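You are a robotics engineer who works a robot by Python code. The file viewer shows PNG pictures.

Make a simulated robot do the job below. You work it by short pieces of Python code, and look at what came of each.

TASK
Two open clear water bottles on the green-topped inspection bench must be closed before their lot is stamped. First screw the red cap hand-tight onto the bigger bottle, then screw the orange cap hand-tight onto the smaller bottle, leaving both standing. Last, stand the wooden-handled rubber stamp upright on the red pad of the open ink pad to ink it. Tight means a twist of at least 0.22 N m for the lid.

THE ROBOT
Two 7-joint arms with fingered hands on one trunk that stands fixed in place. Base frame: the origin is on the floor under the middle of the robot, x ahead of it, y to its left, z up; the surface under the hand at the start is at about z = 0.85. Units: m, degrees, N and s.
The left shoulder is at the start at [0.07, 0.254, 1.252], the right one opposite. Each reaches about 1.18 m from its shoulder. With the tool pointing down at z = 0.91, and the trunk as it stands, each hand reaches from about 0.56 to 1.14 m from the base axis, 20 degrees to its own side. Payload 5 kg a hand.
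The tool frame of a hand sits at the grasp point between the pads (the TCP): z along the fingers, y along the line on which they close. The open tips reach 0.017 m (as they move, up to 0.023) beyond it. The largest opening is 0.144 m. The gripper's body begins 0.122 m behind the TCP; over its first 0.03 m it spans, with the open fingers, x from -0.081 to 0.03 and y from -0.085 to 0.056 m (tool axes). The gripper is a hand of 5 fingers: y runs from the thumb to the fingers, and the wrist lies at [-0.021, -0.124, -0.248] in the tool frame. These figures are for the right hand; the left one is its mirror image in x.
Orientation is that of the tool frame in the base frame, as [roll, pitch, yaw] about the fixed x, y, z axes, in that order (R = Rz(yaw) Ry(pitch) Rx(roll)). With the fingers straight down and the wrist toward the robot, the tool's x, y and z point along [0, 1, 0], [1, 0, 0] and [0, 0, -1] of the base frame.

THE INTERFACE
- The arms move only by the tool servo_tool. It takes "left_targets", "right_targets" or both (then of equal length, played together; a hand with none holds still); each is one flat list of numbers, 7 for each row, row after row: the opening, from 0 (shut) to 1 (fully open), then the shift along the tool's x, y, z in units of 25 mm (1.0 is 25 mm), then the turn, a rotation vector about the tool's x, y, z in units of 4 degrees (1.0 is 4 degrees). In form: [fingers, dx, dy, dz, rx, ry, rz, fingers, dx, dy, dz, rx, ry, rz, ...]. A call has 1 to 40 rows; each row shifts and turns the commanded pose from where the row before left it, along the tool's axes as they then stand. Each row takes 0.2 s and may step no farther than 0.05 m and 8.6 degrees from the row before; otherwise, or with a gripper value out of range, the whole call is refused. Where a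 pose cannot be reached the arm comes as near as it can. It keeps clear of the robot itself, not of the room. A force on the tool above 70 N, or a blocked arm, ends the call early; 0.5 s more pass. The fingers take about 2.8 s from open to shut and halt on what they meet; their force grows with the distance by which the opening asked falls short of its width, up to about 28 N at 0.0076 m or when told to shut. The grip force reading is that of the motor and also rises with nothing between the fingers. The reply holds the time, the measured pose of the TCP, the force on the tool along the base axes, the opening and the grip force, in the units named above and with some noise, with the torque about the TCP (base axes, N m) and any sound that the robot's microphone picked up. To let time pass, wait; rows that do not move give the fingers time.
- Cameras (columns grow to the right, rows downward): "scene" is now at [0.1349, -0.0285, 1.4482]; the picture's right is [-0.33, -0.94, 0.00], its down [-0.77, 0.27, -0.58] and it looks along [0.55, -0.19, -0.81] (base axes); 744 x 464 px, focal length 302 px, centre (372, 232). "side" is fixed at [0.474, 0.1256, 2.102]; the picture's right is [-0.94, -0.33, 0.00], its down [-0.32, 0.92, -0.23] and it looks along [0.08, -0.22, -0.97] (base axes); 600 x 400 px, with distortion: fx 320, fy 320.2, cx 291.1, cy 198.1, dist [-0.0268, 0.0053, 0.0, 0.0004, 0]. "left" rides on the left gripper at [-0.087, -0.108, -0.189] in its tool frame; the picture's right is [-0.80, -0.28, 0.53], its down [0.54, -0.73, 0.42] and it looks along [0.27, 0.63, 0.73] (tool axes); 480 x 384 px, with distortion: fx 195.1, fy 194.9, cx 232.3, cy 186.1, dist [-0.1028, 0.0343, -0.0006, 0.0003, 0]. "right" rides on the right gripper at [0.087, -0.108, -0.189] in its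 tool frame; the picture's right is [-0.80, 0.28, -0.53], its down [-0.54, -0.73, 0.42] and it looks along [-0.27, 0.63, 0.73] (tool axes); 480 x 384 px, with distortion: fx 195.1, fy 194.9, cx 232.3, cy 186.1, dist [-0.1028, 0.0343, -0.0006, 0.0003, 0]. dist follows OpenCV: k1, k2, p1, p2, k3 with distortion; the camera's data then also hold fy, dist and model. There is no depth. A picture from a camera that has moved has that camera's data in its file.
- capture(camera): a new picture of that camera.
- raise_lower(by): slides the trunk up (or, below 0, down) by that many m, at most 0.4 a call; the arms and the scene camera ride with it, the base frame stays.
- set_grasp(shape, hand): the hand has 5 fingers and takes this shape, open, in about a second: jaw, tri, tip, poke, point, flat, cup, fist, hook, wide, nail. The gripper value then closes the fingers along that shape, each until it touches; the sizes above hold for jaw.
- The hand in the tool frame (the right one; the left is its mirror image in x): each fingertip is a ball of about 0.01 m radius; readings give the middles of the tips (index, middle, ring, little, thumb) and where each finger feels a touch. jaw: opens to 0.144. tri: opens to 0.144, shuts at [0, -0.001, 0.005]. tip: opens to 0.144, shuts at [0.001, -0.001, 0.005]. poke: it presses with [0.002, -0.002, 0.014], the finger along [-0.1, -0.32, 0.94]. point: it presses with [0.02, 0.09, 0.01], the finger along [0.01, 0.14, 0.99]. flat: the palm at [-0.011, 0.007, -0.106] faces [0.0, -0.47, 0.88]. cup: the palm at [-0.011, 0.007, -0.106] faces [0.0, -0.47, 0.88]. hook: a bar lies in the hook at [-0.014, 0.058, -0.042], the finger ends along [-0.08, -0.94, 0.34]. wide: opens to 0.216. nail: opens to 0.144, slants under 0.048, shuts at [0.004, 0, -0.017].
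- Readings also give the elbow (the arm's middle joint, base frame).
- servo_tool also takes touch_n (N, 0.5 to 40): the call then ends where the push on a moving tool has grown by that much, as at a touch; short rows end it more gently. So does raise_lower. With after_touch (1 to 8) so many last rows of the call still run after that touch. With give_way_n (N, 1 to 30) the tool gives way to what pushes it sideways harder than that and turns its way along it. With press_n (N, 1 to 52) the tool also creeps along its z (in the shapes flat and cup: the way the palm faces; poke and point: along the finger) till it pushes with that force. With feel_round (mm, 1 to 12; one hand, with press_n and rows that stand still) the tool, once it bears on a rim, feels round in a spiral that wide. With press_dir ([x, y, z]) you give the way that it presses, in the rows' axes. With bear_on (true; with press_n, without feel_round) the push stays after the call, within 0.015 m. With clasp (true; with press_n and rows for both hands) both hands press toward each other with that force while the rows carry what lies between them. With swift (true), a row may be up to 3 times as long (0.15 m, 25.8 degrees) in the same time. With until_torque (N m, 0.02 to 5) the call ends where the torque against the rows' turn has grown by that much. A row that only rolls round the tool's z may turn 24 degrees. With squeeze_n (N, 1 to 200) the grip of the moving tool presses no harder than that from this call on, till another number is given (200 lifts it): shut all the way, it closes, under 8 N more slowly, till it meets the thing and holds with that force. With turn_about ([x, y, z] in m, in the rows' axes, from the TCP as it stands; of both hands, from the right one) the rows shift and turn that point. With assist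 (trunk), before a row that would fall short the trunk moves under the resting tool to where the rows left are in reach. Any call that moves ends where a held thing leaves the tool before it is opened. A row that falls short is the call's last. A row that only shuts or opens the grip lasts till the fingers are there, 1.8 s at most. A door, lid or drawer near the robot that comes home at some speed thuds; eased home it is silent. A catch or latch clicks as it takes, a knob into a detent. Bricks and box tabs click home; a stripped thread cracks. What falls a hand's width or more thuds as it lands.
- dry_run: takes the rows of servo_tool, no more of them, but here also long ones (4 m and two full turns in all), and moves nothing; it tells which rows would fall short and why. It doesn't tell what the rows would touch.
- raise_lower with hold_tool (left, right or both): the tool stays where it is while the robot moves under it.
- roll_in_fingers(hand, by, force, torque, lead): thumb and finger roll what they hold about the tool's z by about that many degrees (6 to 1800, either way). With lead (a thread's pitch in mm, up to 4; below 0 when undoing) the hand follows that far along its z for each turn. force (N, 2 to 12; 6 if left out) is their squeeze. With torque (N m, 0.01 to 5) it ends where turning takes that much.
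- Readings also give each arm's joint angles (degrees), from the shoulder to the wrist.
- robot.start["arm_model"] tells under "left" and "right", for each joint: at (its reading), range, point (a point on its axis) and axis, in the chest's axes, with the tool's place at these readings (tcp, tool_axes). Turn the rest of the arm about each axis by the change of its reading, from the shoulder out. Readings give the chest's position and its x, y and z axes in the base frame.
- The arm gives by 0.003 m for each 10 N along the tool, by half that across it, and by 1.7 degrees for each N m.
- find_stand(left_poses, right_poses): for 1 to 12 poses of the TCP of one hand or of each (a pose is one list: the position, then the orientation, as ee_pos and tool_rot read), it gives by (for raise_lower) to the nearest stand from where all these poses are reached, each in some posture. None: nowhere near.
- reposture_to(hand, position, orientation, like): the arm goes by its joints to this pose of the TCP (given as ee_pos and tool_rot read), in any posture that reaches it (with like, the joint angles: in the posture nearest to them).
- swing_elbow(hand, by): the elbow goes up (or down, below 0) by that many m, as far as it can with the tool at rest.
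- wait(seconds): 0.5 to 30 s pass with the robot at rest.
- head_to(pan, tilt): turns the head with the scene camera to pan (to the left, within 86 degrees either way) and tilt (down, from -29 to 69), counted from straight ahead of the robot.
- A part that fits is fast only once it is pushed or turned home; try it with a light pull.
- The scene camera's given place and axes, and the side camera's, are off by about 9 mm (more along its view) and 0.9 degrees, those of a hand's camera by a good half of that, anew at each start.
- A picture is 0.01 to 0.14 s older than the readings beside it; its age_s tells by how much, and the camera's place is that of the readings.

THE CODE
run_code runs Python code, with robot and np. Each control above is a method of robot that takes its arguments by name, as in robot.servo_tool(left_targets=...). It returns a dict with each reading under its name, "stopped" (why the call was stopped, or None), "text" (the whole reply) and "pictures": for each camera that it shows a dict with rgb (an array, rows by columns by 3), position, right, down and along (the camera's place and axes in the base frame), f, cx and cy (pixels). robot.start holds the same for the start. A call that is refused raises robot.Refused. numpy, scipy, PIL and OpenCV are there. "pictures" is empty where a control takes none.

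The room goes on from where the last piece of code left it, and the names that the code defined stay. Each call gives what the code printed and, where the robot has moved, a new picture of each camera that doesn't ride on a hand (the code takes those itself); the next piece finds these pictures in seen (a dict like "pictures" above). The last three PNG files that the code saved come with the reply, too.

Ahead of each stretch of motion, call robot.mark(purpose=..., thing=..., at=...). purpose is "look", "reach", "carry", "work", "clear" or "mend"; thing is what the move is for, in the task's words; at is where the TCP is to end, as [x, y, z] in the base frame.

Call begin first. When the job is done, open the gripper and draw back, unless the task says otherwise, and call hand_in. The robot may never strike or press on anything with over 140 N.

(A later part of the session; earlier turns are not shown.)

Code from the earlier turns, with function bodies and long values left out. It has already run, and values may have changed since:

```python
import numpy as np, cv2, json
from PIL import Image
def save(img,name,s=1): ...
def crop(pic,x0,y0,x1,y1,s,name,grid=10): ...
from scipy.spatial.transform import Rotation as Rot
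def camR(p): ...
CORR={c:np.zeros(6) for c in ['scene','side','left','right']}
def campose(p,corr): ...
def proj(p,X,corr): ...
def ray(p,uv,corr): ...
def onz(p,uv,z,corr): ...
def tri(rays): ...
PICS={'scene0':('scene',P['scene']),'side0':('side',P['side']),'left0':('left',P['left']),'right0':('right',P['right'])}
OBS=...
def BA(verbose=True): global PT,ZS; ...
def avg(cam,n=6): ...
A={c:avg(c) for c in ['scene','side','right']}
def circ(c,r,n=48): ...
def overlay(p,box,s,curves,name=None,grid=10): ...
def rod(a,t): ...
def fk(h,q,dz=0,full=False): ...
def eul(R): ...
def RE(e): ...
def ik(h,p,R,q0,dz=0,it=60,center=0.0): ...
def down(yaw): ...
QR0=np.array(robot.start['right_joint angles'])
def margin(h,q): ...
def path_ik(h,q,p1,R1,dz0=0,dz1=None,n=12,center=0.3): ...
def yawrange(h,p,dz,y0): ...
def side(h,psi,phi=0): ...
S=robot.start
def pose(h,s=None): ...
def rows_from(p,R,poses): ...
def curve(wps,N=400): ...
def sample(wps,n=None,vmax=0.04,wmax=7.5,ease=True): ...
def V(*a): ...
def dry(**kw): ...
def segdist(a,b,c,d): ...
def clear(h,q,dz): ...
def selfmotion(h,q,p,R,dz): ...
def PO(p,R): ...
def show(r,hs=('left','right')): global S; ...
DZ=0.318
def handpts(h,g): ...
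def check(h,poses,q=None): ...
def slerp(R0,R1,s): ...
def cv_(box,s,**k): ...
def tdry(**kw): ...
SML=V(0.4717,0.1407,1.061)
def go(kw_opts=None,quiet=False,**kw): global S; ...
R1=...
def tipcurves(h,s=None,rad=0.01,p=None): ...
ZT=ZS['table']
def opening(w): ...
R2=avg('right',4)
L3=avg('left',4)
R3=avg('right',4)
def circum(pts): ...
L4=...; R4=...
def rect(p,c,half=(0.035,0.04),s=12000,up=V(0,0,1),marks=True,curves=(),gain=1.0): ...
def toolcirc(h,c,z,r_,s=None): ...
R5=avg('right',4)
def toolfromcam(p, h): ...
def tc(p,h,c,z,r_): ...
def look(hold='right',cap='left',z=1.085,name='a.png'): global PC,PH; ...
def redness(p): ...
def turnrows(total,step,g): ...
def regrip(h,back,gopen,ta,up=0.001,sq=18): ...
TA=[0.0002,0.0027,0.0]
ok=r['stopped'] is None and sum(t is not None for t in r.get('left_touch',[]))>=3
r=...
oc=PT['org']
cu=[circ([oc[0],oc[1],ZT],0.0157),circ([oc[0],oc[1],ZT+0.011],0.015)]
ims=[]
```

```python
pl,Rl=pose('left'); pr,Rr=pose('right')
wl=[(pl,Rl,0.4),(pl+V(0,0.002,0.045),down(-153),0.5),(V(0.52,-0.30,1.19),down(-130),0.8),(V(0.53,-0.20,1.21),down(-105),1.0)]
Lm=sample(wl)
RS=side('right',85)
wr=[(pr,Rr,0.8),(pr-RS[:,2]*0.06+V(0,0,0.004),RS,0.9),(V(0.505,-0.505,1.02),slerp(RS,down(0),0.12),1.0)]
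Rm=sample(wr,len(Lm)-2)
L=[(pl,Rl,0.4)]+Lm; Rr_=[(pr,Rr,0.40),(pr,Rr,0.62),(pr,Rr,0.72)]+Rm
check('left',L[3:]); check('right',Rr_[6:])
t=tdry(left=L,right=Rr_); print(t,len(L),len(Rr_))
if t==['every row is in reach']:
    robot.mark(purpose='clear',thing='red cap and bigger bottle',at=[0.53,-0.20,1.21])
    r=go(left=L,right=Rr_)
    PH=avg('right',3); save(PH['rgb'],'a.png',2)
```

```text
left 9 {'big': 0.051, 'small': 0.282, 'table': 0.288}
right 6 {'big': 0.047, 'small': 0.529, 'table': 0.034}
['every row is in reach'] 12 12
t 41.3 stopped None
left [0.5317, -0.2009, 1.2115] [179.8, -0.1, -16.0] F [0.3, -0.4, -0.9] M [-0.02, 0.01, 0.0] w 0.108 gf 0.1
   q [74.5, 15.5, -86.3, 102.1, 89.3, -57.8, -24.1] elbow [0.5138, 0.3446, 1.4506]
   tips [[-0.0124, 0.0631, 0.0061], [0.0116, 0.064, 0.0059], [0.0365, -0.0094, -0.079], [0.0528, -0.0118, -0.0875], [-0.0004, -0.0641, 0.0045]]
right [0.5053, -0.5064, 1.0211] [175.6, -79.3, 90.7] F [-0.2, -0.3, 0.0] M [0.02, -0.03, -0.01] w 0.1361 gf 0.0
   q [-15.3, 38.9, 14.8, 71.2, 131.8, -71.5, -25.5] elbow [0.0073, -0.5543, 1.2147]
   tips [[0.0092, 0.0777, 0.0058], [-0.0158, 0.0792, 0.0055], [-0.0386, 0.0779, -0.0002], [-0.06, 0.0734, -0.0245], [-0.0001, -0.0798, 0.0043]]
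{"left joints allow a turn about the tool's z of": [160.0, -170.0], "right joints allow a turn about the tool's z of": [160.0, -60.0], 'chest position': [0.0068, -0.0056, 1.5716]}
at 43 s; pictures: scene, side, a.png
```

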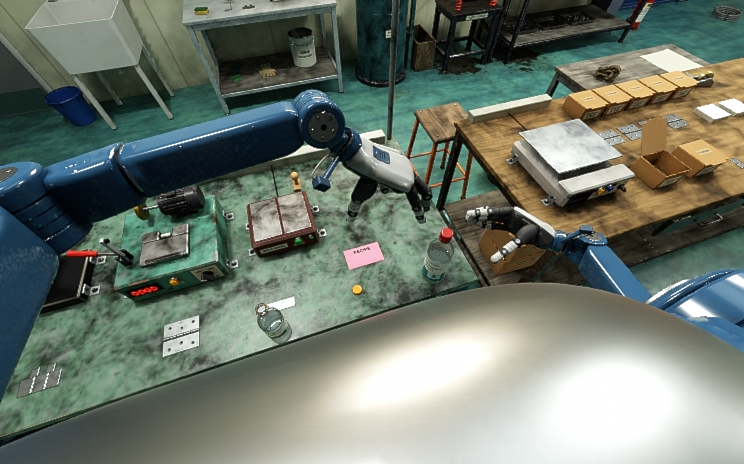

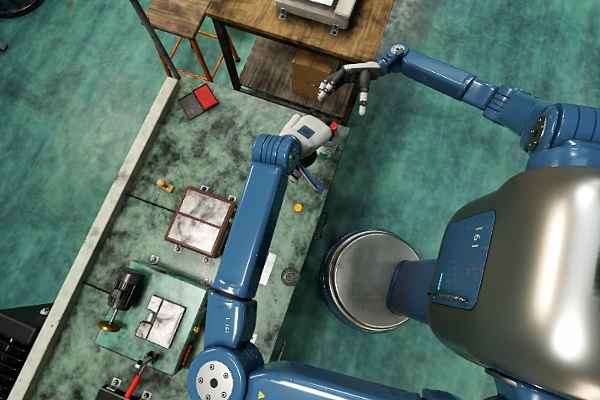

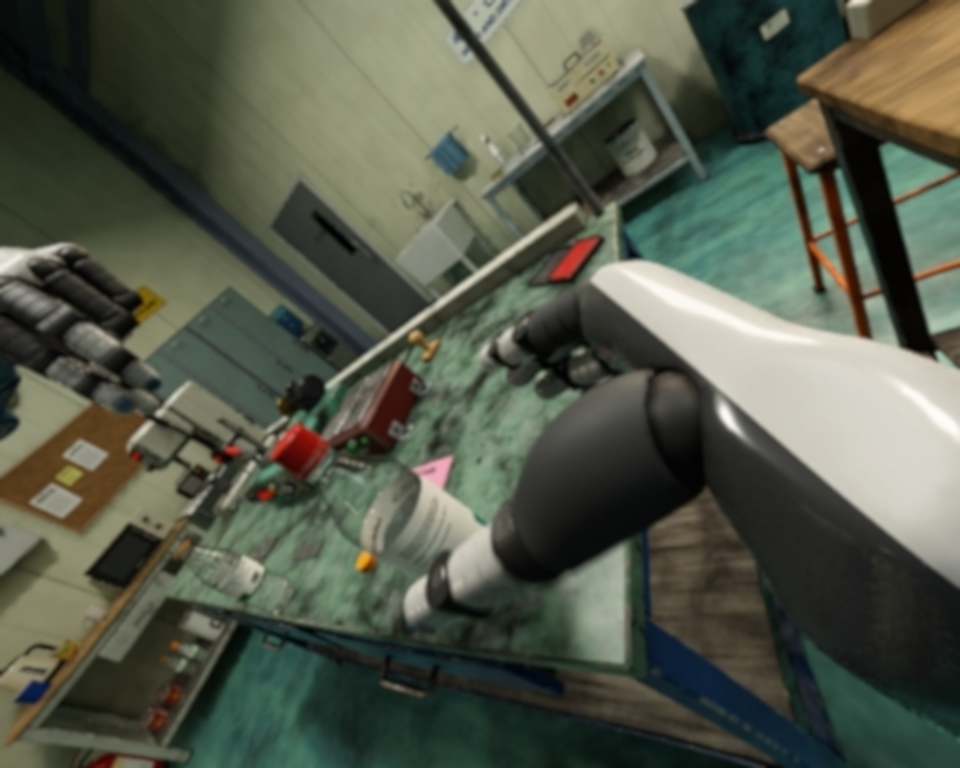

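```python
PH=avg('right',6)
a=rect(PH,V(0.507,-0.375,1.07),half=(0.05,0.05),s=6000,curves=[circ([0.507,-0.375,1.0695],0.0173)]); Image.fromarray(a).save('a.png')
BIG=V(0.507,-0.375,1.098)
pl,Rl=pose('left'); pr,Rr=pose('right')
PSL=-80; LS=side('left',PSL); gL=V(SML[0],SML[1],0.958); D10=down(PSL+90)
def mix(yaw,f): return Rot.from_euler('z',yaw-(PSL+90),degrees=True).as_matrix()@slerp(D10,LS,f)
wl=[(pl,Rl,1),(V(0.54,0.06,1.20),mix(-50,0.1),1),(V(0.52,0.27,1.12),mix(-8,0.45),1),(gL-LS[:,2]*0.15+V(0.005,0,0.025),mix(PSL+90,0.9),1),(gL-LS[:,2]*0.08,LS,0.9)]
oc=V(0.531,-0.114,0.862)
YP=200
def mixr(yaw,f): return Rot.from_euler('z',yaw+5,degrees=True).as_matrix()@slerp(down(-5),side('right',85),f)
wr=[(pr,Rr,1),(V(0.56,-0.50,1.14),mixr(10,0.45),0.9),(V(0.60,-0.36,1.20),mixr(60,0.1),0.7),(V(0.58,-0.2,1.14),down(130),0.5),(V(0.54,-0.125,1.02),down(185),0.42),(V(oc[0],oc[1],0.925),down(YP),0.40)]
n=max(len(sample(wl)),len(sample(wr,wmax=8.3))); L=sample(wl,n); Rr_=sample(wr,n,wmax=8.3)
check('left',L,S['left_joint angles']); check('right',Rr_,S['right_joint angles'])
print(tdry(left=L,right=Rr_))
Rs=Rr_[2::3]+[Rr_[-1]]
ext=[(V(oc[0],oc[1],0.866),down(YP),0.3),(V(oc[0],oc[1],1.1),down(YP+10),0.3),(V(SML[0],SML[1],1.1),down(240),0.3)]+[(V(SML[0],SML[1],1.065),down(y),0.3) for y in range(240,-101,-20)]
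print(len(Rs),tdry(right=Rs+ext))
Ls=[L[min(i,len(L)-1)] for i in range(2,3*len(Rs),3)]+[(gL,LS,0.6)]*len(ext)
print(tdry(right=Rs+ext,left=Ls))
```

```text
right lateral axis [ 0.924 -0.383  0.   ] view [0.383 0.924 0.   ] dist 0.324
left 33 {'big': 0.12, 'small': 0.06, 'table': 0.016}
   ik worst 0.000 [-22.   6.  17.  88. 114. -64. -24.] elbow [-0.08  0.31  1.13] arm clear [0.47 0.35]
right 33 {'big': 0.092, 'small': 0.161, 'table': 0.054}
   ik worst 0.000 [  63.   22. -102.   82.   93.  -92. -137.] elbow [ 0.46 -0.4   1.36] arm clear [0.22 0.28]
['every row is in reach']
12 ['right hand would fall short: row 10, 11, 12, 13, 14, 15, 16, 17, 18, 19, 20, 21, 22, 23, 24, 25, 26, 27, 28, 29, 30, 31, 32, 33 (row 10: the arm would meet the other arm; short by 0.09 m and 24.0 degrees; the last pose is in reach with the trunk moved by 0.15 m; with assist the robot looks for a place from which the rows are in reach)']
['right hand would fall short: row 32, 33 (row 32: joint 6, 7 at its end (1 is at the shoulder); short by 0.002 m and 15.0 degrees; the last pose is in reach with the trunk moved by 0.15 m; with assist the robot looks for a place from which the rows are in reach)']
at 48 s; pictures: scene, side, a.png
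```

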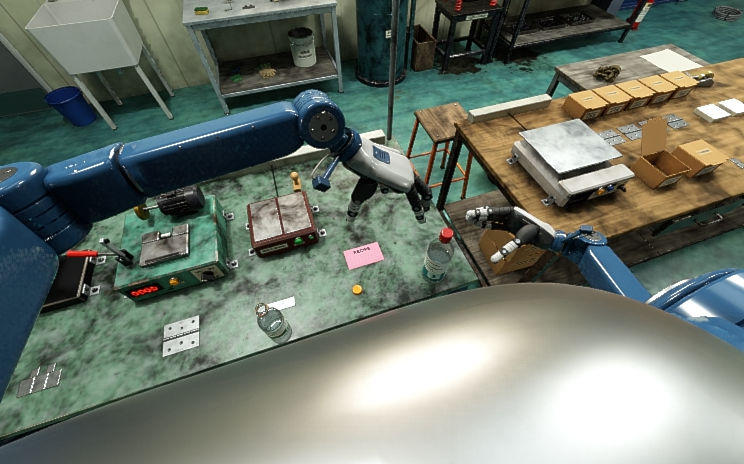

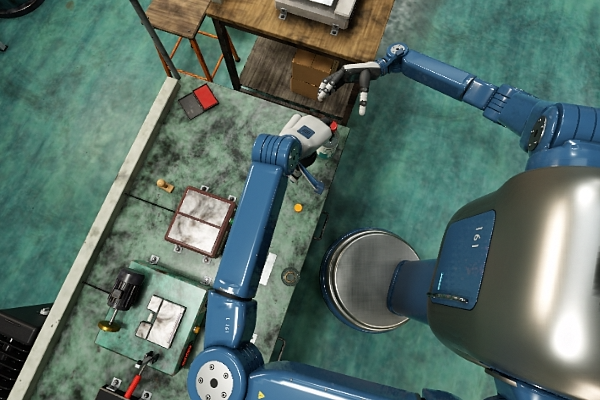

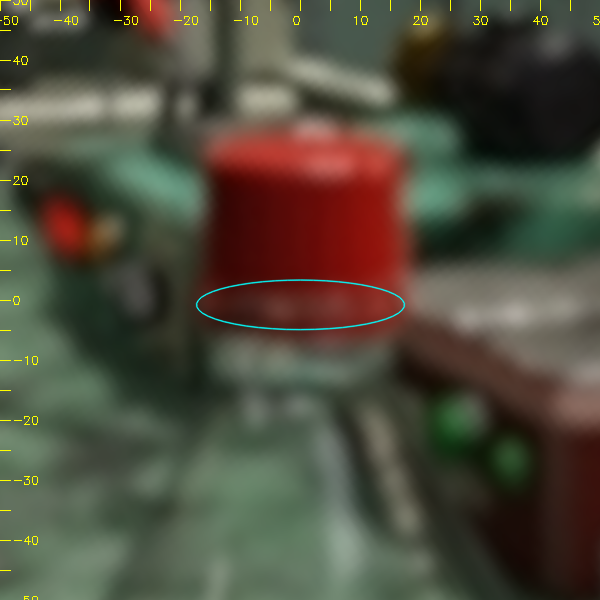

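```python
robot.mark(purpose='reach',thing='orange cap (right hand) and smaller bottle (left hand)',at=[0.531,-0.114,0.867])
r=robot.set_grasp(shape='jaw',hand='left'); r=robot.set_grasp(shape='tri',hand='right'); S=r
pl,Rl=pose('left'); pr,Rr=pose('right'); wl[0]=(pl,Rl,1); wr[0]=(pr,Rr,1)
n=max(len(sample(wl)),len(sample(wr,wmax=8.3))); L=sample(wl,n); Rr_=sample(wr,n,wmax=8.3)
t=tdry(left=L,right=Rr_); print(t)
if t==['every row is in reach']:
    r=go(left=L,right=Rr_)
    L6=avg('left',6); R6=avg('right',6)
    for p,h in((L6,'left'),(R6,'right')): print(h,toolfromcam(p,h)[0].round(4))
    cur=[circ([oc[0],oc[1],ZT],0.0157),circ([oc[0],oc[1],ZT+0.011],0.015)]+[circ([*SML[:2],z],r) for z,r in [(ZT,0.03),(0.96,0.033),(1.0495,0.016),(1.061,0.013)]]+[PT[n][None] for n in ('spot','cBR','cBL','cTL','cTR','ruFR','ruNR','bFR','bFL','hFR','hFL')]
    overlay(L6,(0,0,480,384),2.5,cur,'a.png',grid=20); overlay(R6,(0,0,480,384),2.5,cur,'b.png',grid=20)
```

```text
['every row is in reach']
t 61.0 stopped None
left [0.4547, 0.2216, 0.9603] [-154.6, 89.7, 125.8] F [-0.7, 0.6, 0.0] M [-0.03, -0.01, -0.02] w 0.1286 gf 0.2
   q [-25.5, 24.1, -2.9, 88.6, 141.9, -47.5, -39.5] elbow [-0.0799, 0.4472, 1.17]
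   tips [[-0.0079, 0.0682, 0.0083], [0.0145, 0.0691, 0.0064], [0.0393, 0.076, 0.0002], [0.0601, 0.0732, -0.0225], [0.0, -0.0559, 0.0077]]
right [0.5329, -0.1118, 0.9258] [179.9, -0.4, -70.0] F [0.6, 0.1, -0.5] M [-0.03, 0.01, 0.03] w 0.0581 gf 0.0
   q [54.2, 22.8, -88.7, 82.5, 83.0, -101.4, -137.0] elbow [0.4313, -0.4031, 1.3134]
   tips [[0.0119, 0.0387, 0.0053], [-0.0119, 0.0394, 0.0052], [-0.0349, -0.0104, -0.0783], [-0.0524, -0.012, -0.0876], [-0.0002, -0.041, 0.0042]]
{"left joints allow a turn about the tool's z of": [130.0, -220.0], "right joints allow a turn about the tool's z of": [280.0, -70.0], 'chest position': [0.0057, 0.0013, 1.5719]}
left [0.4534 0.2216 0.956 ]
right [ 0.5355 -0.1117  0.9269]
at 61 s; pictures: scene, side, a.png, b.png
```

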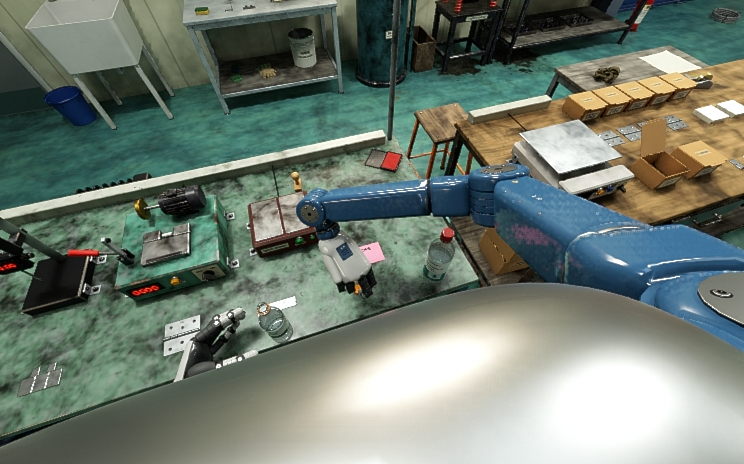

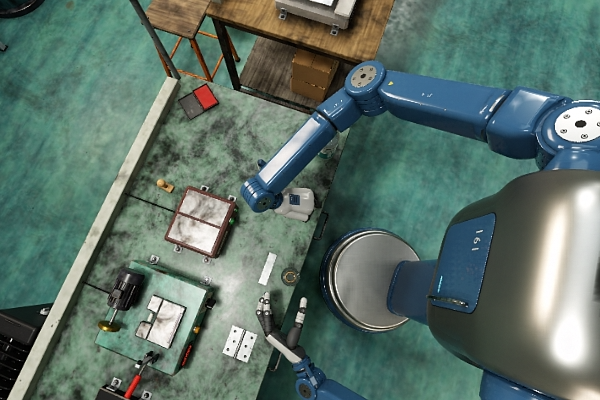

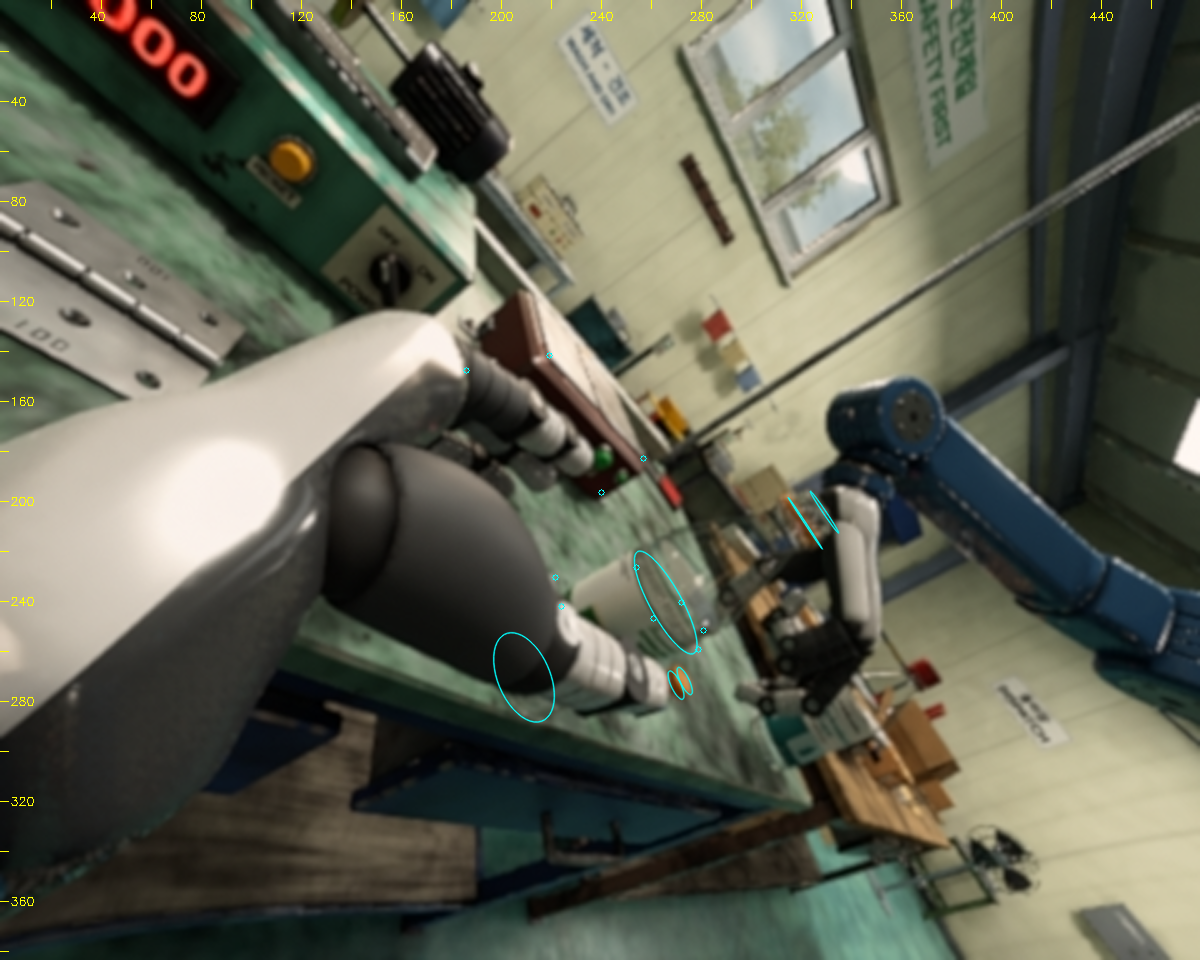

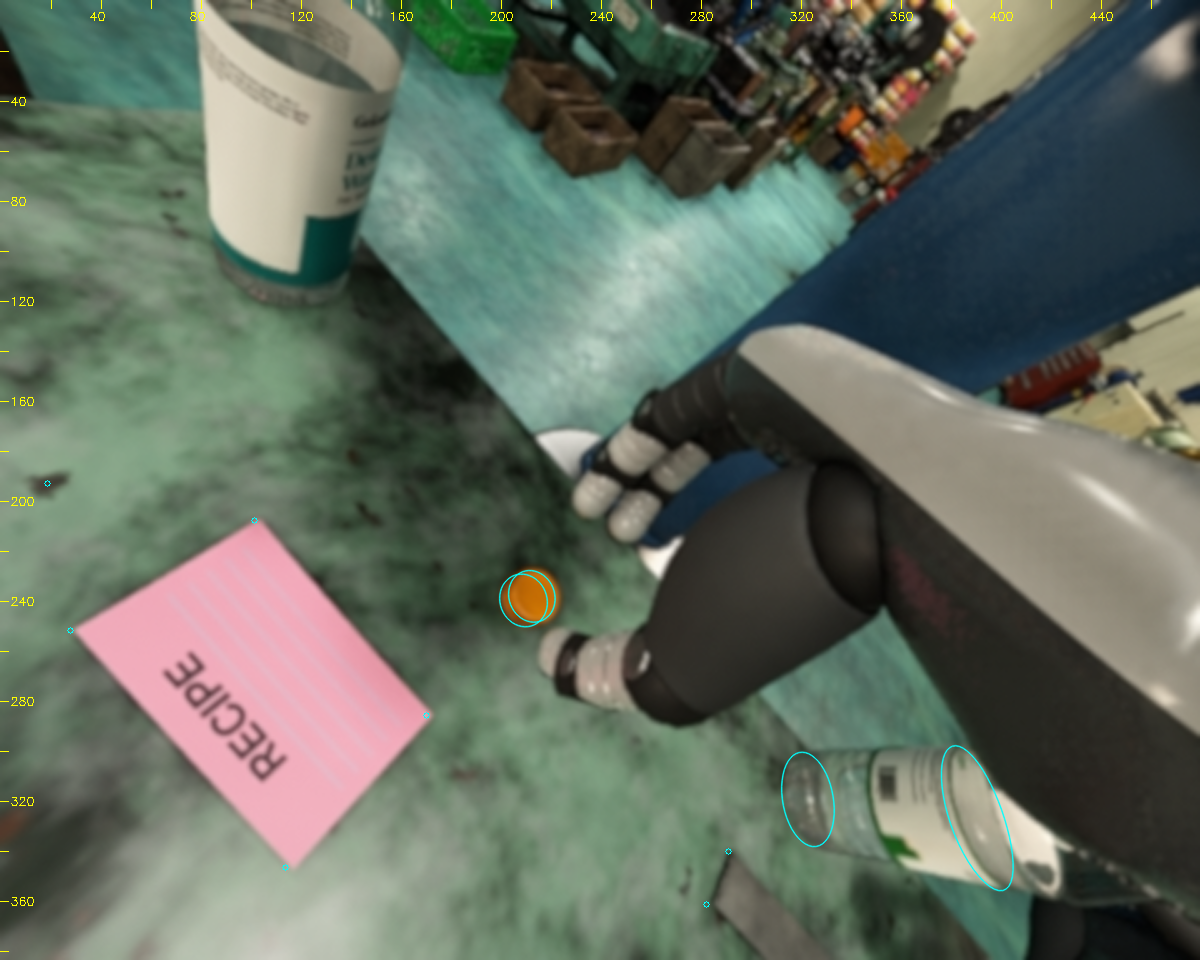

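```python
overlay(L6,(200,160,350,300),7,cur[:6]+tipcurves('left',p=L6),'a.png')
overlay(R6,(170,170,430,370),5,cur[:6]+tipcurves('right',p=R6),'b.png')
sd=avg('side',4); crop(sd,255,250,325,335,12,'c.png')
for p,h in((L6,'left'),(R6,'right')):
    a,b=toolfromcam(p,h); a2,b2=pose(h); print(h,(a-a2).round(4),Rot.from_matrix(b@b2.T).as_rotvec(degrees=True).round(2))
for i in range(4):
    p=robot.capture(camera='left')['pictures']['left']; print(p['position'],p['along'],p['age_s'])
```

```text
left [-0.0013  0.     -0.0043] [-0.05 -0.   -0.07]
right [0.0026 0.0001 0.0011] [ 0.03 -0.11  0.04]
[0.3151 0.3863 1.0453] [ 0.747  -0.6071 -0.2712] 0.079
[0.3151 0.3863 1.0453] [ 0.747  -0.6071 -0.2712] 0.079
[0.3151 0.3863 1.0453] [ 0.747  -0.6071 -0.2712] 0.079
[0.3151 0.3863 1.0453] [ 0.747  -0.6071 -0.2712] 0.079
at 61 s; pictures: a.png, b.png, c.png
```

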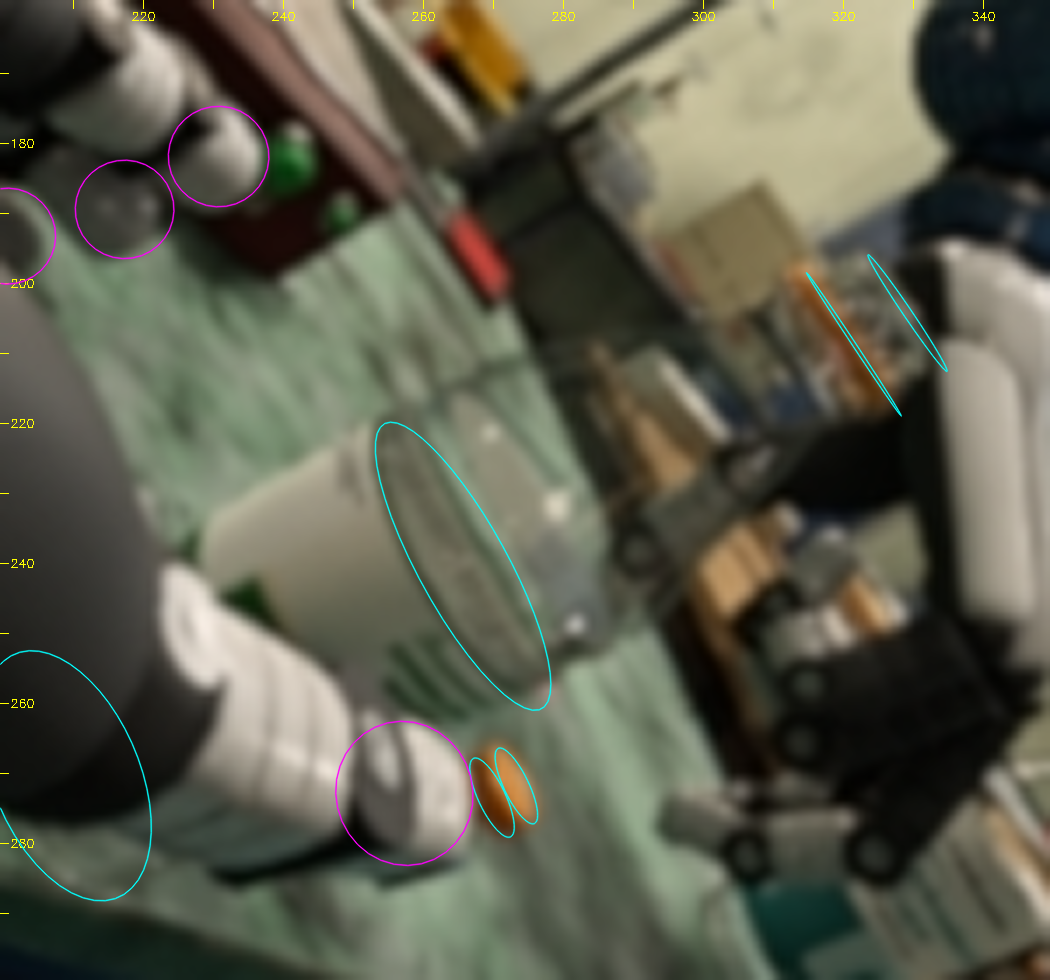

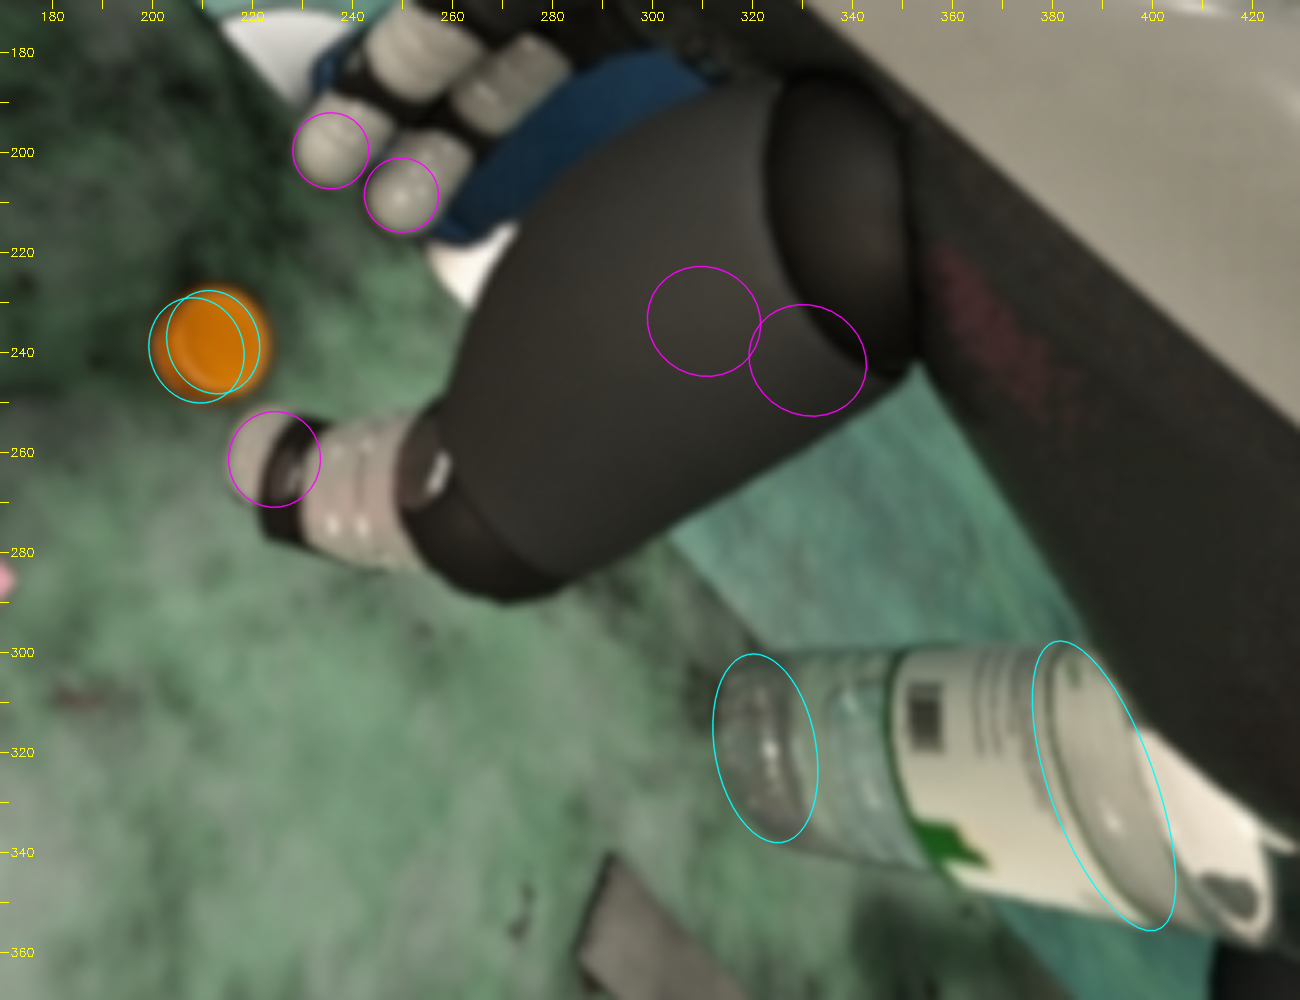

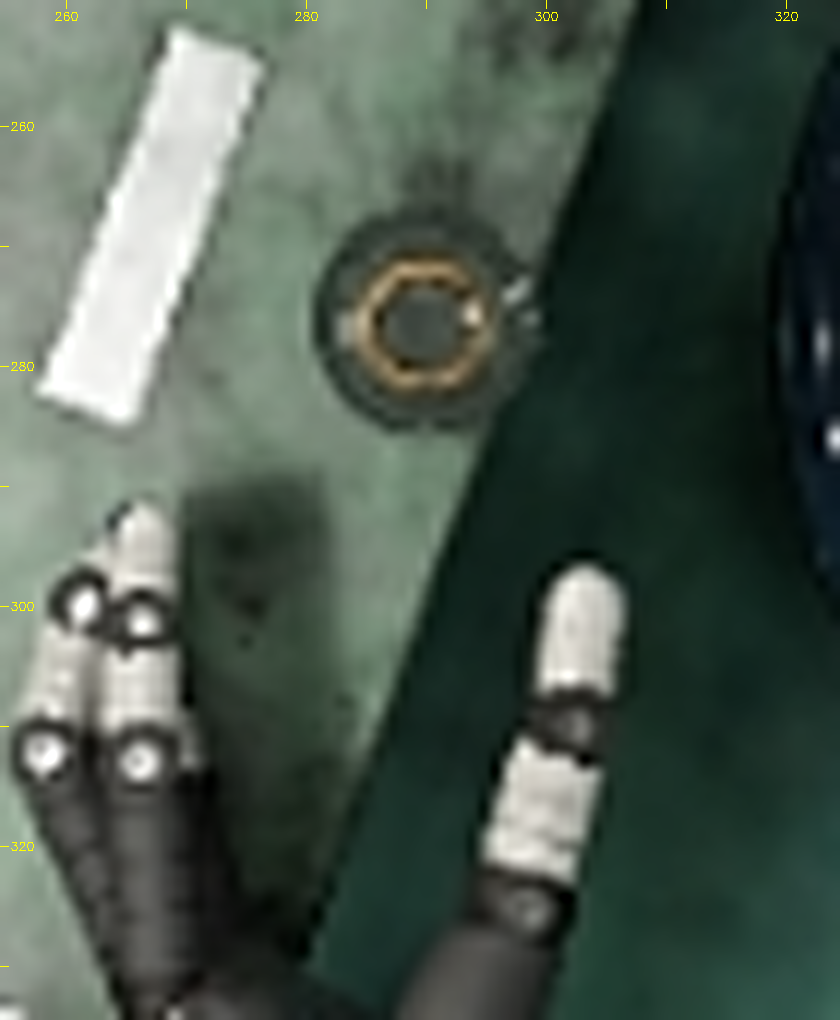

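```python
for nm,p in (('R2',R2),('R3',R3),('R4',R4),('R5',R5)): print(nm,p['position'],p['along'].round(4))
PICS['left6']=('left',L6); PICS['right6']=('right',R6)
OBS['left6']=cv_((200,160),7,org=(513,788),oring=(838,340))
OBS['right6']={**cv_((170,170),5,org=(216,340),ruNR=(611,853),ruFR=(577,958)),**cv_((0,0),2.5,cBR=(259,518),cTR=(73,629),cTL=(293,869),cBL=(433,714),spot=(49,485))}
BA(False)
for n in('org','oring','ball','pFL','pFR','pNL','pNR'): print(n,PT[n].round(4))
print(ZS)
print('cap by R6',onz(R6,OBS['right6']['org'],0.8615,CORR['right']).round(4))
a=rect(L6,V(*PT['oring'][:2],0.99),half=(0.05,0.09),s=5500,gain=0.9); b=rect(R6,V(*PT['oring'][:2],0.92),half=(0.05,0.09),s=5500)
Image.fromarray(np.hstack([a,b])).save('a.png')
```

```text
R2 [ 0.3835 -0.5539  1.0578] [ 0.6882  0.6755 -0.2648]
R3 [ 0.3832 -0.5541  1.0577] [ 0.6887  0.6754 -0.2637]
R4 [ 0.3817 -0.5531  1.0569] [ 0.6906  0.6742 -0.2619]
R5 [ 0.3821 -0.553   1.0565] [ 0.6906  0.6747 -0.2605]
org [ 0.5305 -0.1136  0.8599]
oring [0.4701 0.1435 1.0474]
ball [ 1.0549 -0.0113  0.9141]
pFL [ 1.1244 -0.4335  0.8634]
pFR [ 1.0864 -0.4835  0.8632]
pNL [ 1.0454 -0.3734  0.863 ]
pNR [ 1.0061 -0.4236  0.863 ]
{'table': np.float64(0.8515250524059531), 'pad': np.float64(0.863161881926669), 'hp': np.float64(0.9375970196696483)}
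cap by R6 [ 0.5313 -0.1143  0.8615]
left lateral axis [-0.845 -0.534  0.   ] view [ 0.534 -0.845  0.   ] dist 0.292
right lateral axis [ 0.839  0.545 -0.   ] view [-0.545  0.839  0.   ] dist 0.411
at 61 s; pictures: a.png
```

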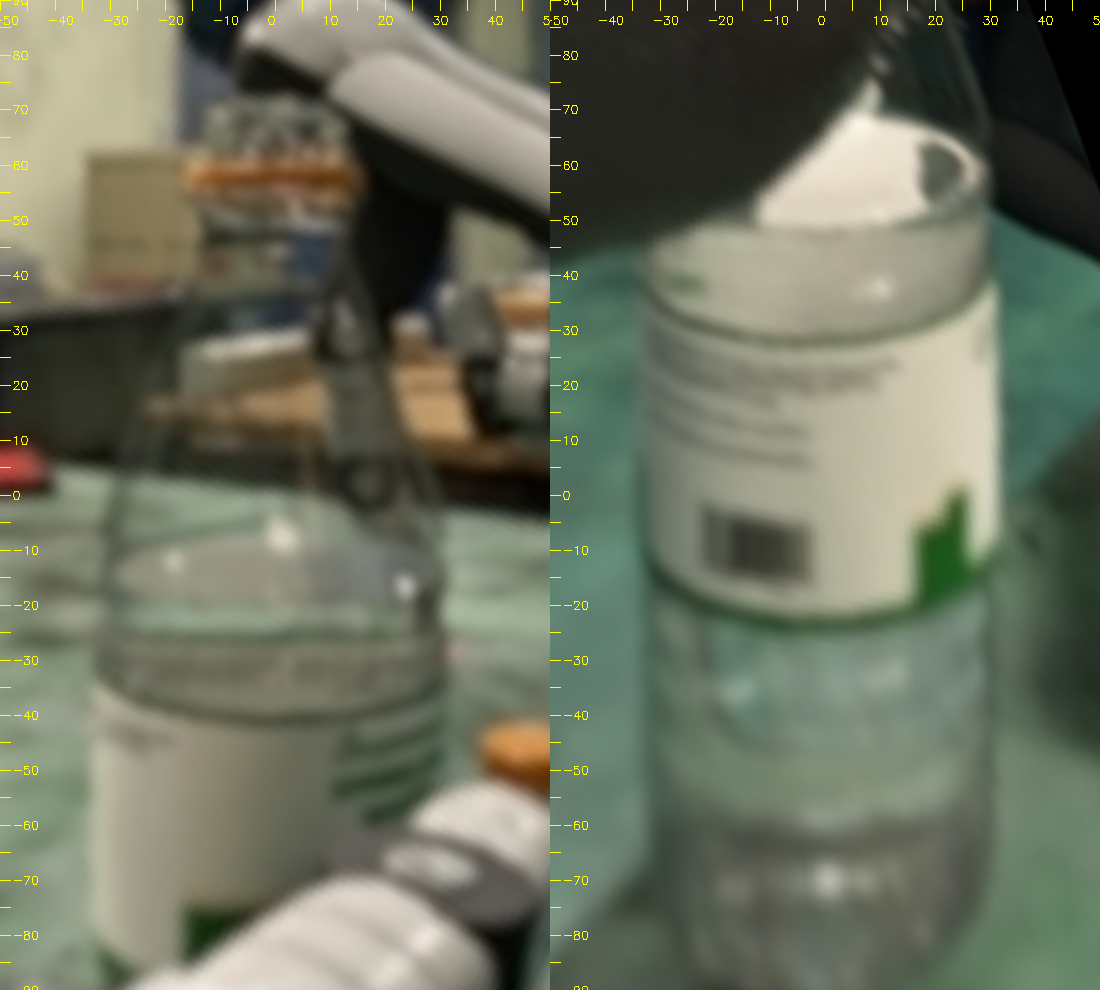

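```python
ZT=0.851; SML=V(0.4702,0.1435,1.060); oc=V(0.531,-0.114,0.862)
pl,Rl=pose('left'); pr,Rr=pose('right')
gL=V(SML[0],SML[1],0.954); RP=down(YP); gC=V(oc[0],oc[1],0.8735)-RP@V(0,0.002,0)
wl=[(pl,Rl,0.95),(gL-LS[:,2]*0.04,LS,0.95),(gL,LS,0.85)]
wr=[(pr,Rr,0.40),(gC+V(0,0,0.025),RP,0.37),(gC,RP,0.33)]
L=sample(wl,7); Rr_=sample(wr,7)
r=go(left=L,right=Rr_); print(gL,gC)
L7=avg('left',4); R7=avg('right',4)
cur=[circ([oc[0],oc[1],ZT],0.0157),circ([oc[0],oc[1],ZT+0.011],0.015)]+[circ([*SML[:2],z],r) for z,r in [(0.958,0.032),(1.048,0.016),(1.060,0.013)]]
overlay(L7,(170,140,370,310),5,cur[2:]+tipcurves('left',p=L7),'a.png')
overlay(R7,(190,175,290,280),9,cur[:2]+tipcurves('right',p=R7),'b.png')
sd=avg('side',4); sd['cam']='side'; overlay(sd,(255,250,325,325),12,cur[2:]+tipcurves('left',p=sd),'c.png')
```

```text
t 62.9 stopped None
left [0.4697, 0.1433, 0.9526] [69.3, 89.7, -10.9] F [-0.7, 0.1, -0.1] M [0.03, 0.01, 0.02] w 0.1256 gf 0.1
   q [-23.0, 19.5, -7.4, 89.3, 138.3, -43.3, -40.5] elbow [-0.0741, 0.407, 1.1492]
   tips [[-0.0085, 0.0747, 0.0076], [0.0152, 0.0712, 0.0062], [0.0382, 0.072, -0.0001], [0.0603, 0.0687, -0.0212], [0.0002, -0.071, 0.0036]]
right [0.532, -0.1141, 0.8709] [-179.9, -0.2, -70.0] F [-0.2, -0.2, -0.4] M [0.03, 0.02, 0.0] w 0.0489 gf 0.1
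   q [52.0, 20.8, -90.7, 76.1, 80.9, -97.4, -141.1] elbow [0.4219, -0.3862, 1.2942]
   tips [[0.0119, 0.0337, 0.0065], [-0.0119, 0.0338, 0.005], [-0.0355, -0.0106, -0.0789], [-0.0519, -0.0113, -0.088], [0.0, -0.0351, 0.0044]]
{"left joints allow a turn about the tool's z of": [140.0, -220.0], "right joints allow a turn about the tool's z of": [270.0, -70.0], 'chest position': [0.0059, 0.0012, 1.5715]}
[0.4702 0.1435 0.954 ] [ 0.53287939 -0.11331596  0.8735    ]
at 63 s; pictures: scene, side, a.png, b.png, c.png
```

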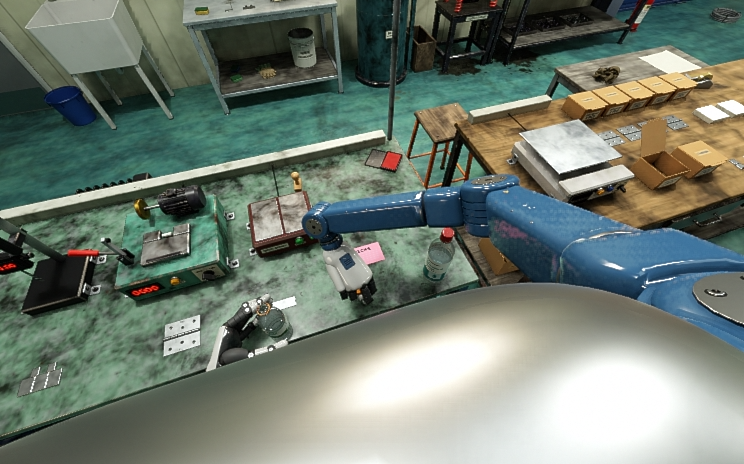

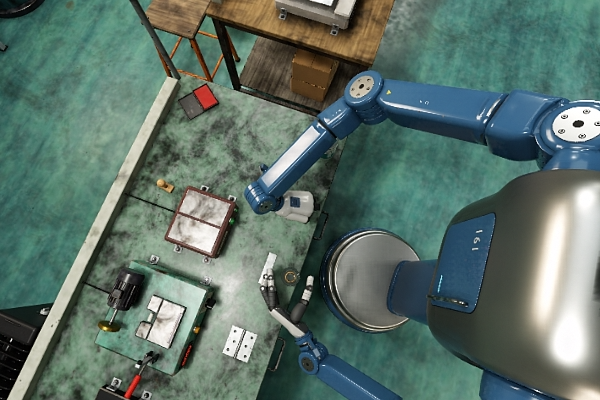

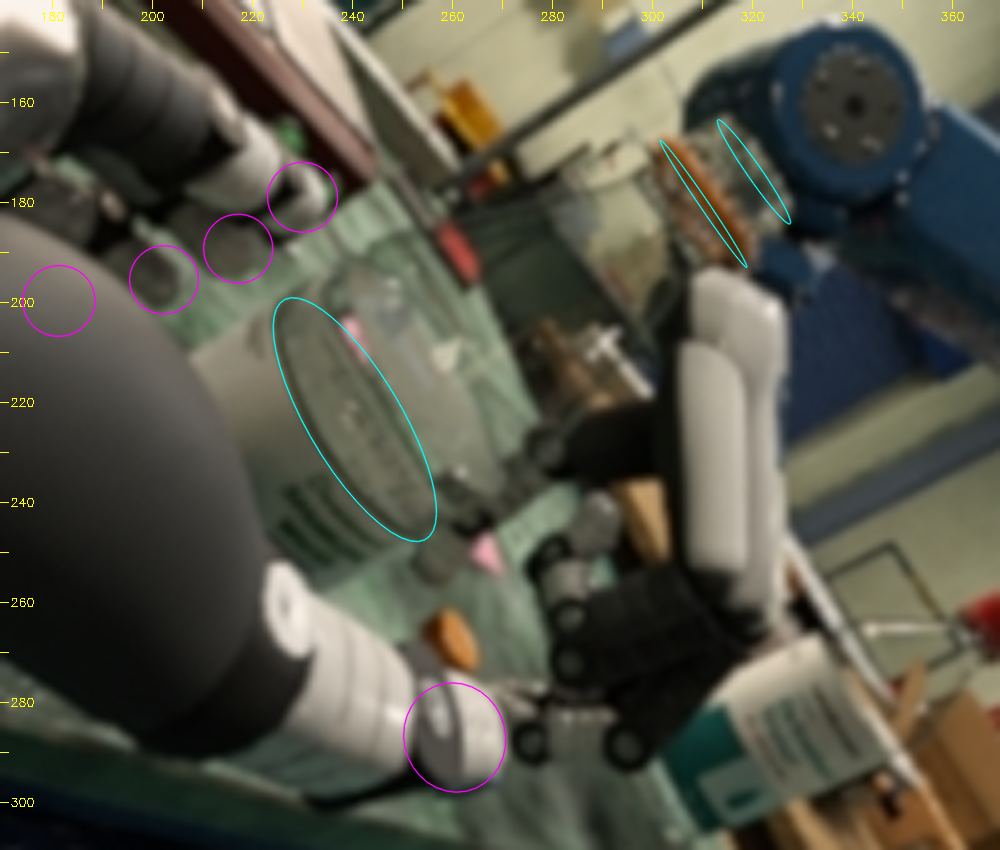

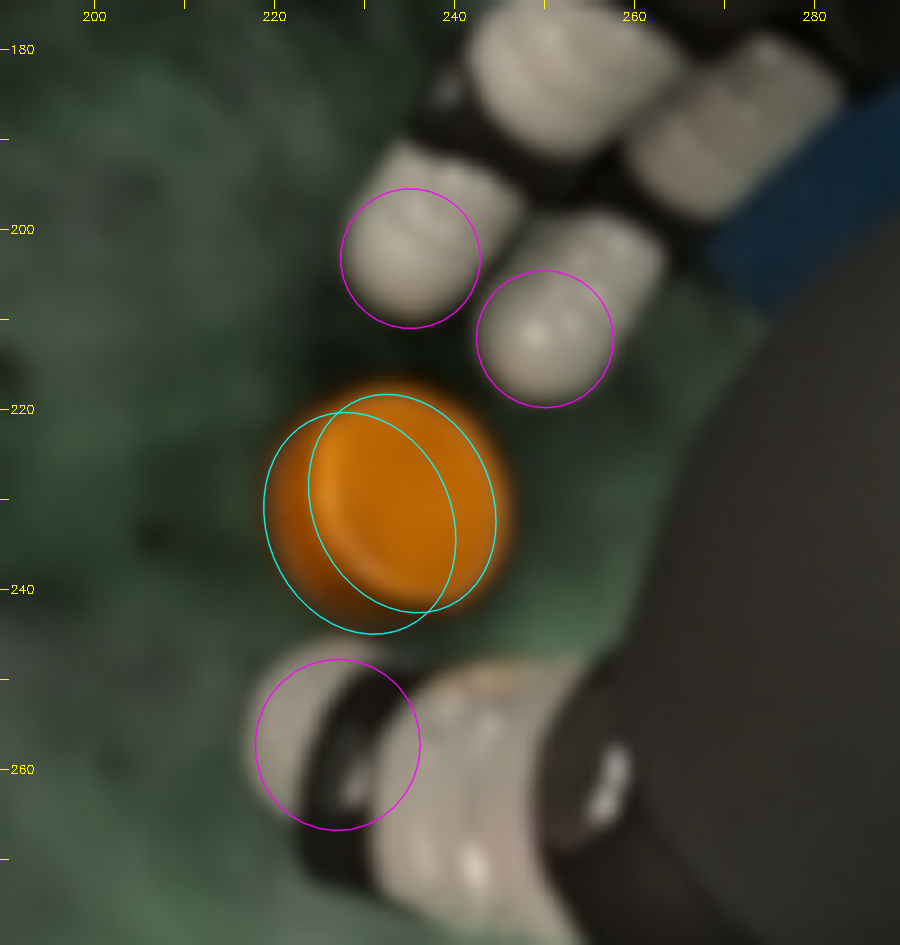

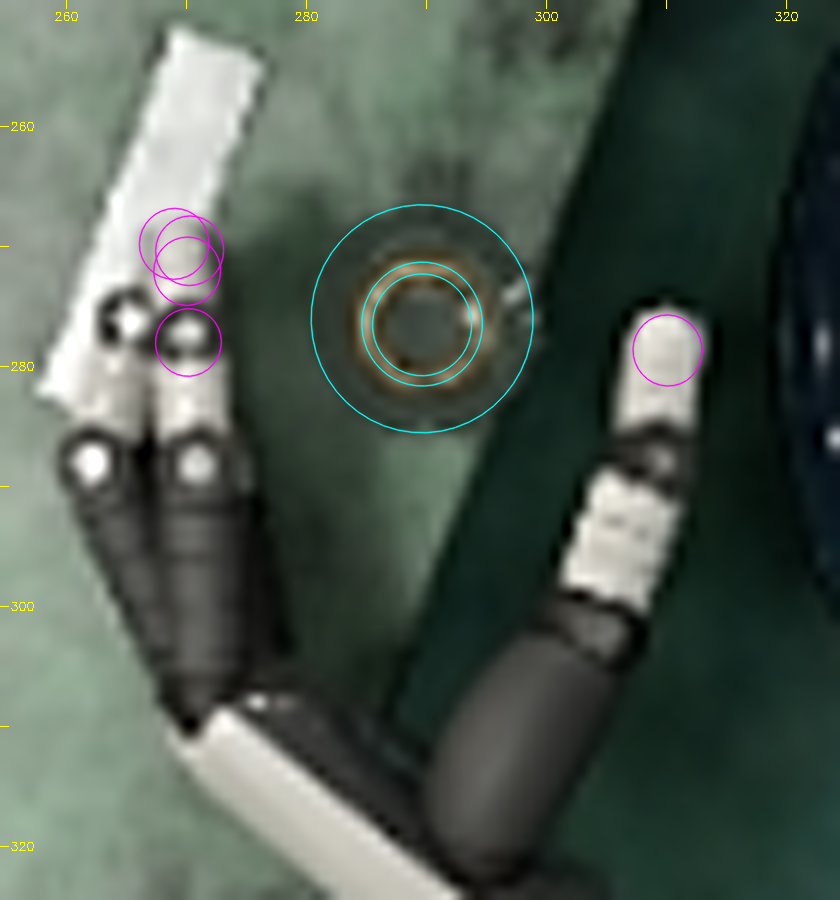

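```python
pl,Rl=pose('left'); pr,Rr=pose('right')
Rr_=[(pr-V(0,0,0.002*(i+1)),Rr,0.31) for i in range(5)]
L=[(pl,Rl,g) for g in (0.80,0.73,0.66,0.62,0.62)]
r=go(dict(touch_n=2.5),left=L,right=Rr_)
```

```text
t 64.2 stopped stopped in row 4 (right hand): the force on the tool changed by as much as was asked; the commanded pose now lies on the row's line, as far along as the tool got
left [0.4697, 0.1431, 0.9525] [85.7, 89.8, 5.6] F [-0.1, -0.1, 0.2] M [-0.02, -0.02, 0.01] w 0.0939 gf 7.2
   q [-23.0, 19.5, -7.5, 89.3, 138.3, -43.2, -40.5] elbow [-0.0741, 0.407, 1.1492]
   tips [[-0.0096, 0.055, 0.0059], [0.0149, 0.0561, 0.0049], [0.0391, 0.0562, -0.0003], [0.0587, 0.0531, -0.0165], [-0.0003, -0.058, 0.0051]]
right [0.5318, -0.1144, 0.8672] [-179.9, -0.2, -70.0] F [-0.1, -1.0, 0.5] M [0.03, 0.0, -0.02] w 0.0454 gf 0.0
   q [51.8, 20.7, -90.7, 75.7, 80.7, -97.2, -141.4] elbow [0.4221, -0.3872, 1.2928]
   tips [[0.0129, 0.0329, 0.0057], [-0.0116, 0.0324, 0.0044], [-0.0348, -0.0096, -0.0779], [-0.0519, -0.0113, -0.088], [-0.0006, -0.0334, 0.0036]]
{"left joints allow a turn about the tool's z of": [140.0, -220.0], "right joints allow a turn about the tool's z of": [270.0, -70.0], 'chest position': [0.0059, 0.0011, 1.5715], 'stopped in row 4 (right hand)': "the force on the tool changed by as much as was asked; the commanded pose now lies on the row's line, as far along as the tool got"}
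at 64 s; pictures: scene, side
```

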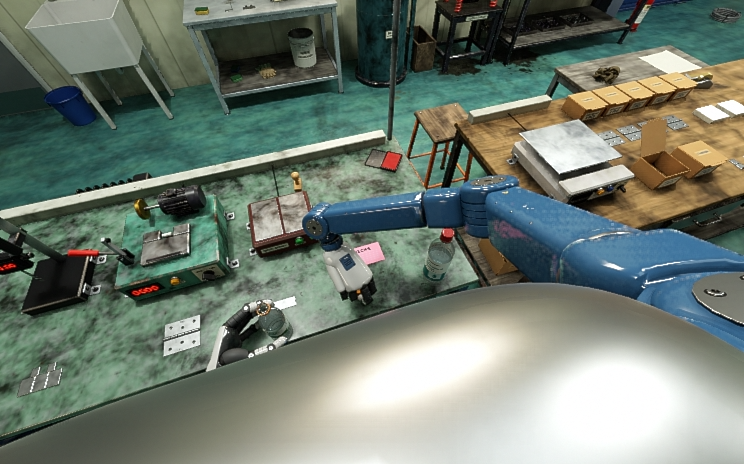

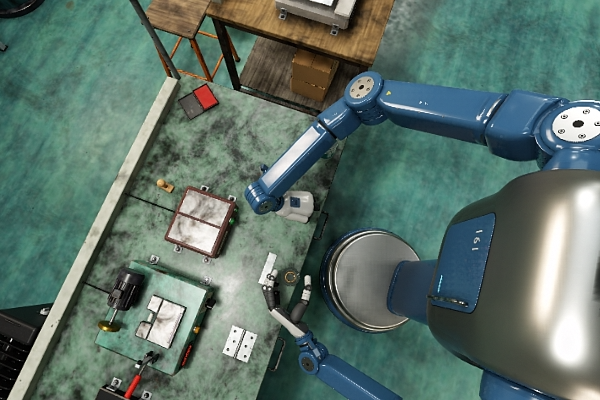

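```python
pl,Rl=pose('left'); pr,Rr=pose('right')
gr=[0.28,0.25,0.225,0.20,0.17,0.13,0.08,0.0]; gl=[0.57,0.52,0.48,0.455,0.43,0.41,0.37,0.32]
Rr_=[(pr-V(0,0,0.0007),Rr,g) for g in gr]; L=[(pl,Rl,g) for g in gl]
r=go(dict(squeeze_n=17),left=L,right=Rr_)
L7=avg('left',4); R7=avg('right',4)
overlay(L7,(170,140,370,310),5,cur[2:]+tipcurves('left',p=L7),'a.png')
overlay(R7,(190,175,290,280),9,cur[:2]+tipcurves('right',p=R7),'b.png')
```

```text
t 67.5 stopped None
left [0.4696, 0.1429, 0.9526] [91.5, 89.5, 11.4] F [0.7, -1.0, 0.2] M [-0.02, -0.04, 0.0] w 0.0579 gf 16.8
   q [-23.0, 19.5, -7.4, 89.3, 138.2, -43.3, -40.6] elbow [-0.0715, 0.4036, 1.1528]
   tips [[-0.0088, 0.039, 0.0044], [0.0145, 0.04, 0.0047], [0.0386, 0.0405, 0.0005], [0.0602, 0.0364, -0.0174], [0.0001, -0.039, 0.0035]]
right [0.5322, -0.1153, 0.8672] [179.8, 0.2, -70.0] F [0.2, -1.0, 0.6] M [-0.03, -0.03, 0.02] w 0.028 gf 17.1
   q [51.7, 20.6, -90.6, 75.4, 80.9, -97.3, -141.7] elbow [0.4233, -0.3851, 1.294]
   tips [[0.0122, 0.0223, 0.0051], [-0.0126, 0.0231, 0.0057], [-0.0357, -0.0071, -0.0927], [-0.0531, -0.0067, -0.0995], [0.0, -0.0199, 0.0025]]
{'left_mean force': [0.03, -0.28, -0.03], 'left_touch': [[-0.0079, 0.0323, 0.0045], [0.0144, 0.0319, 0.0043], [0.0396, 0.0317, -0.0008], None, [0.0006, -0.0312, 0.0028]], 'right_mean force': [-0.02, -0.24, 1.54], 'right_touch': [[0.0077, 0.0165, 0.0051], [-0.0096, 0.0168, 0.0051], None, None, [0.0012, -0.0122, 0.0051]], "left joints allow a turn about the tool's z of": [140.0, -220.0], "right joints allow a turn about the tool's z of": [270.0, -70.0], 'chest position': [0.0057, 0.001, 1.5715]}
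at 68 s; pictures: scene, side, a.png, b.png
```

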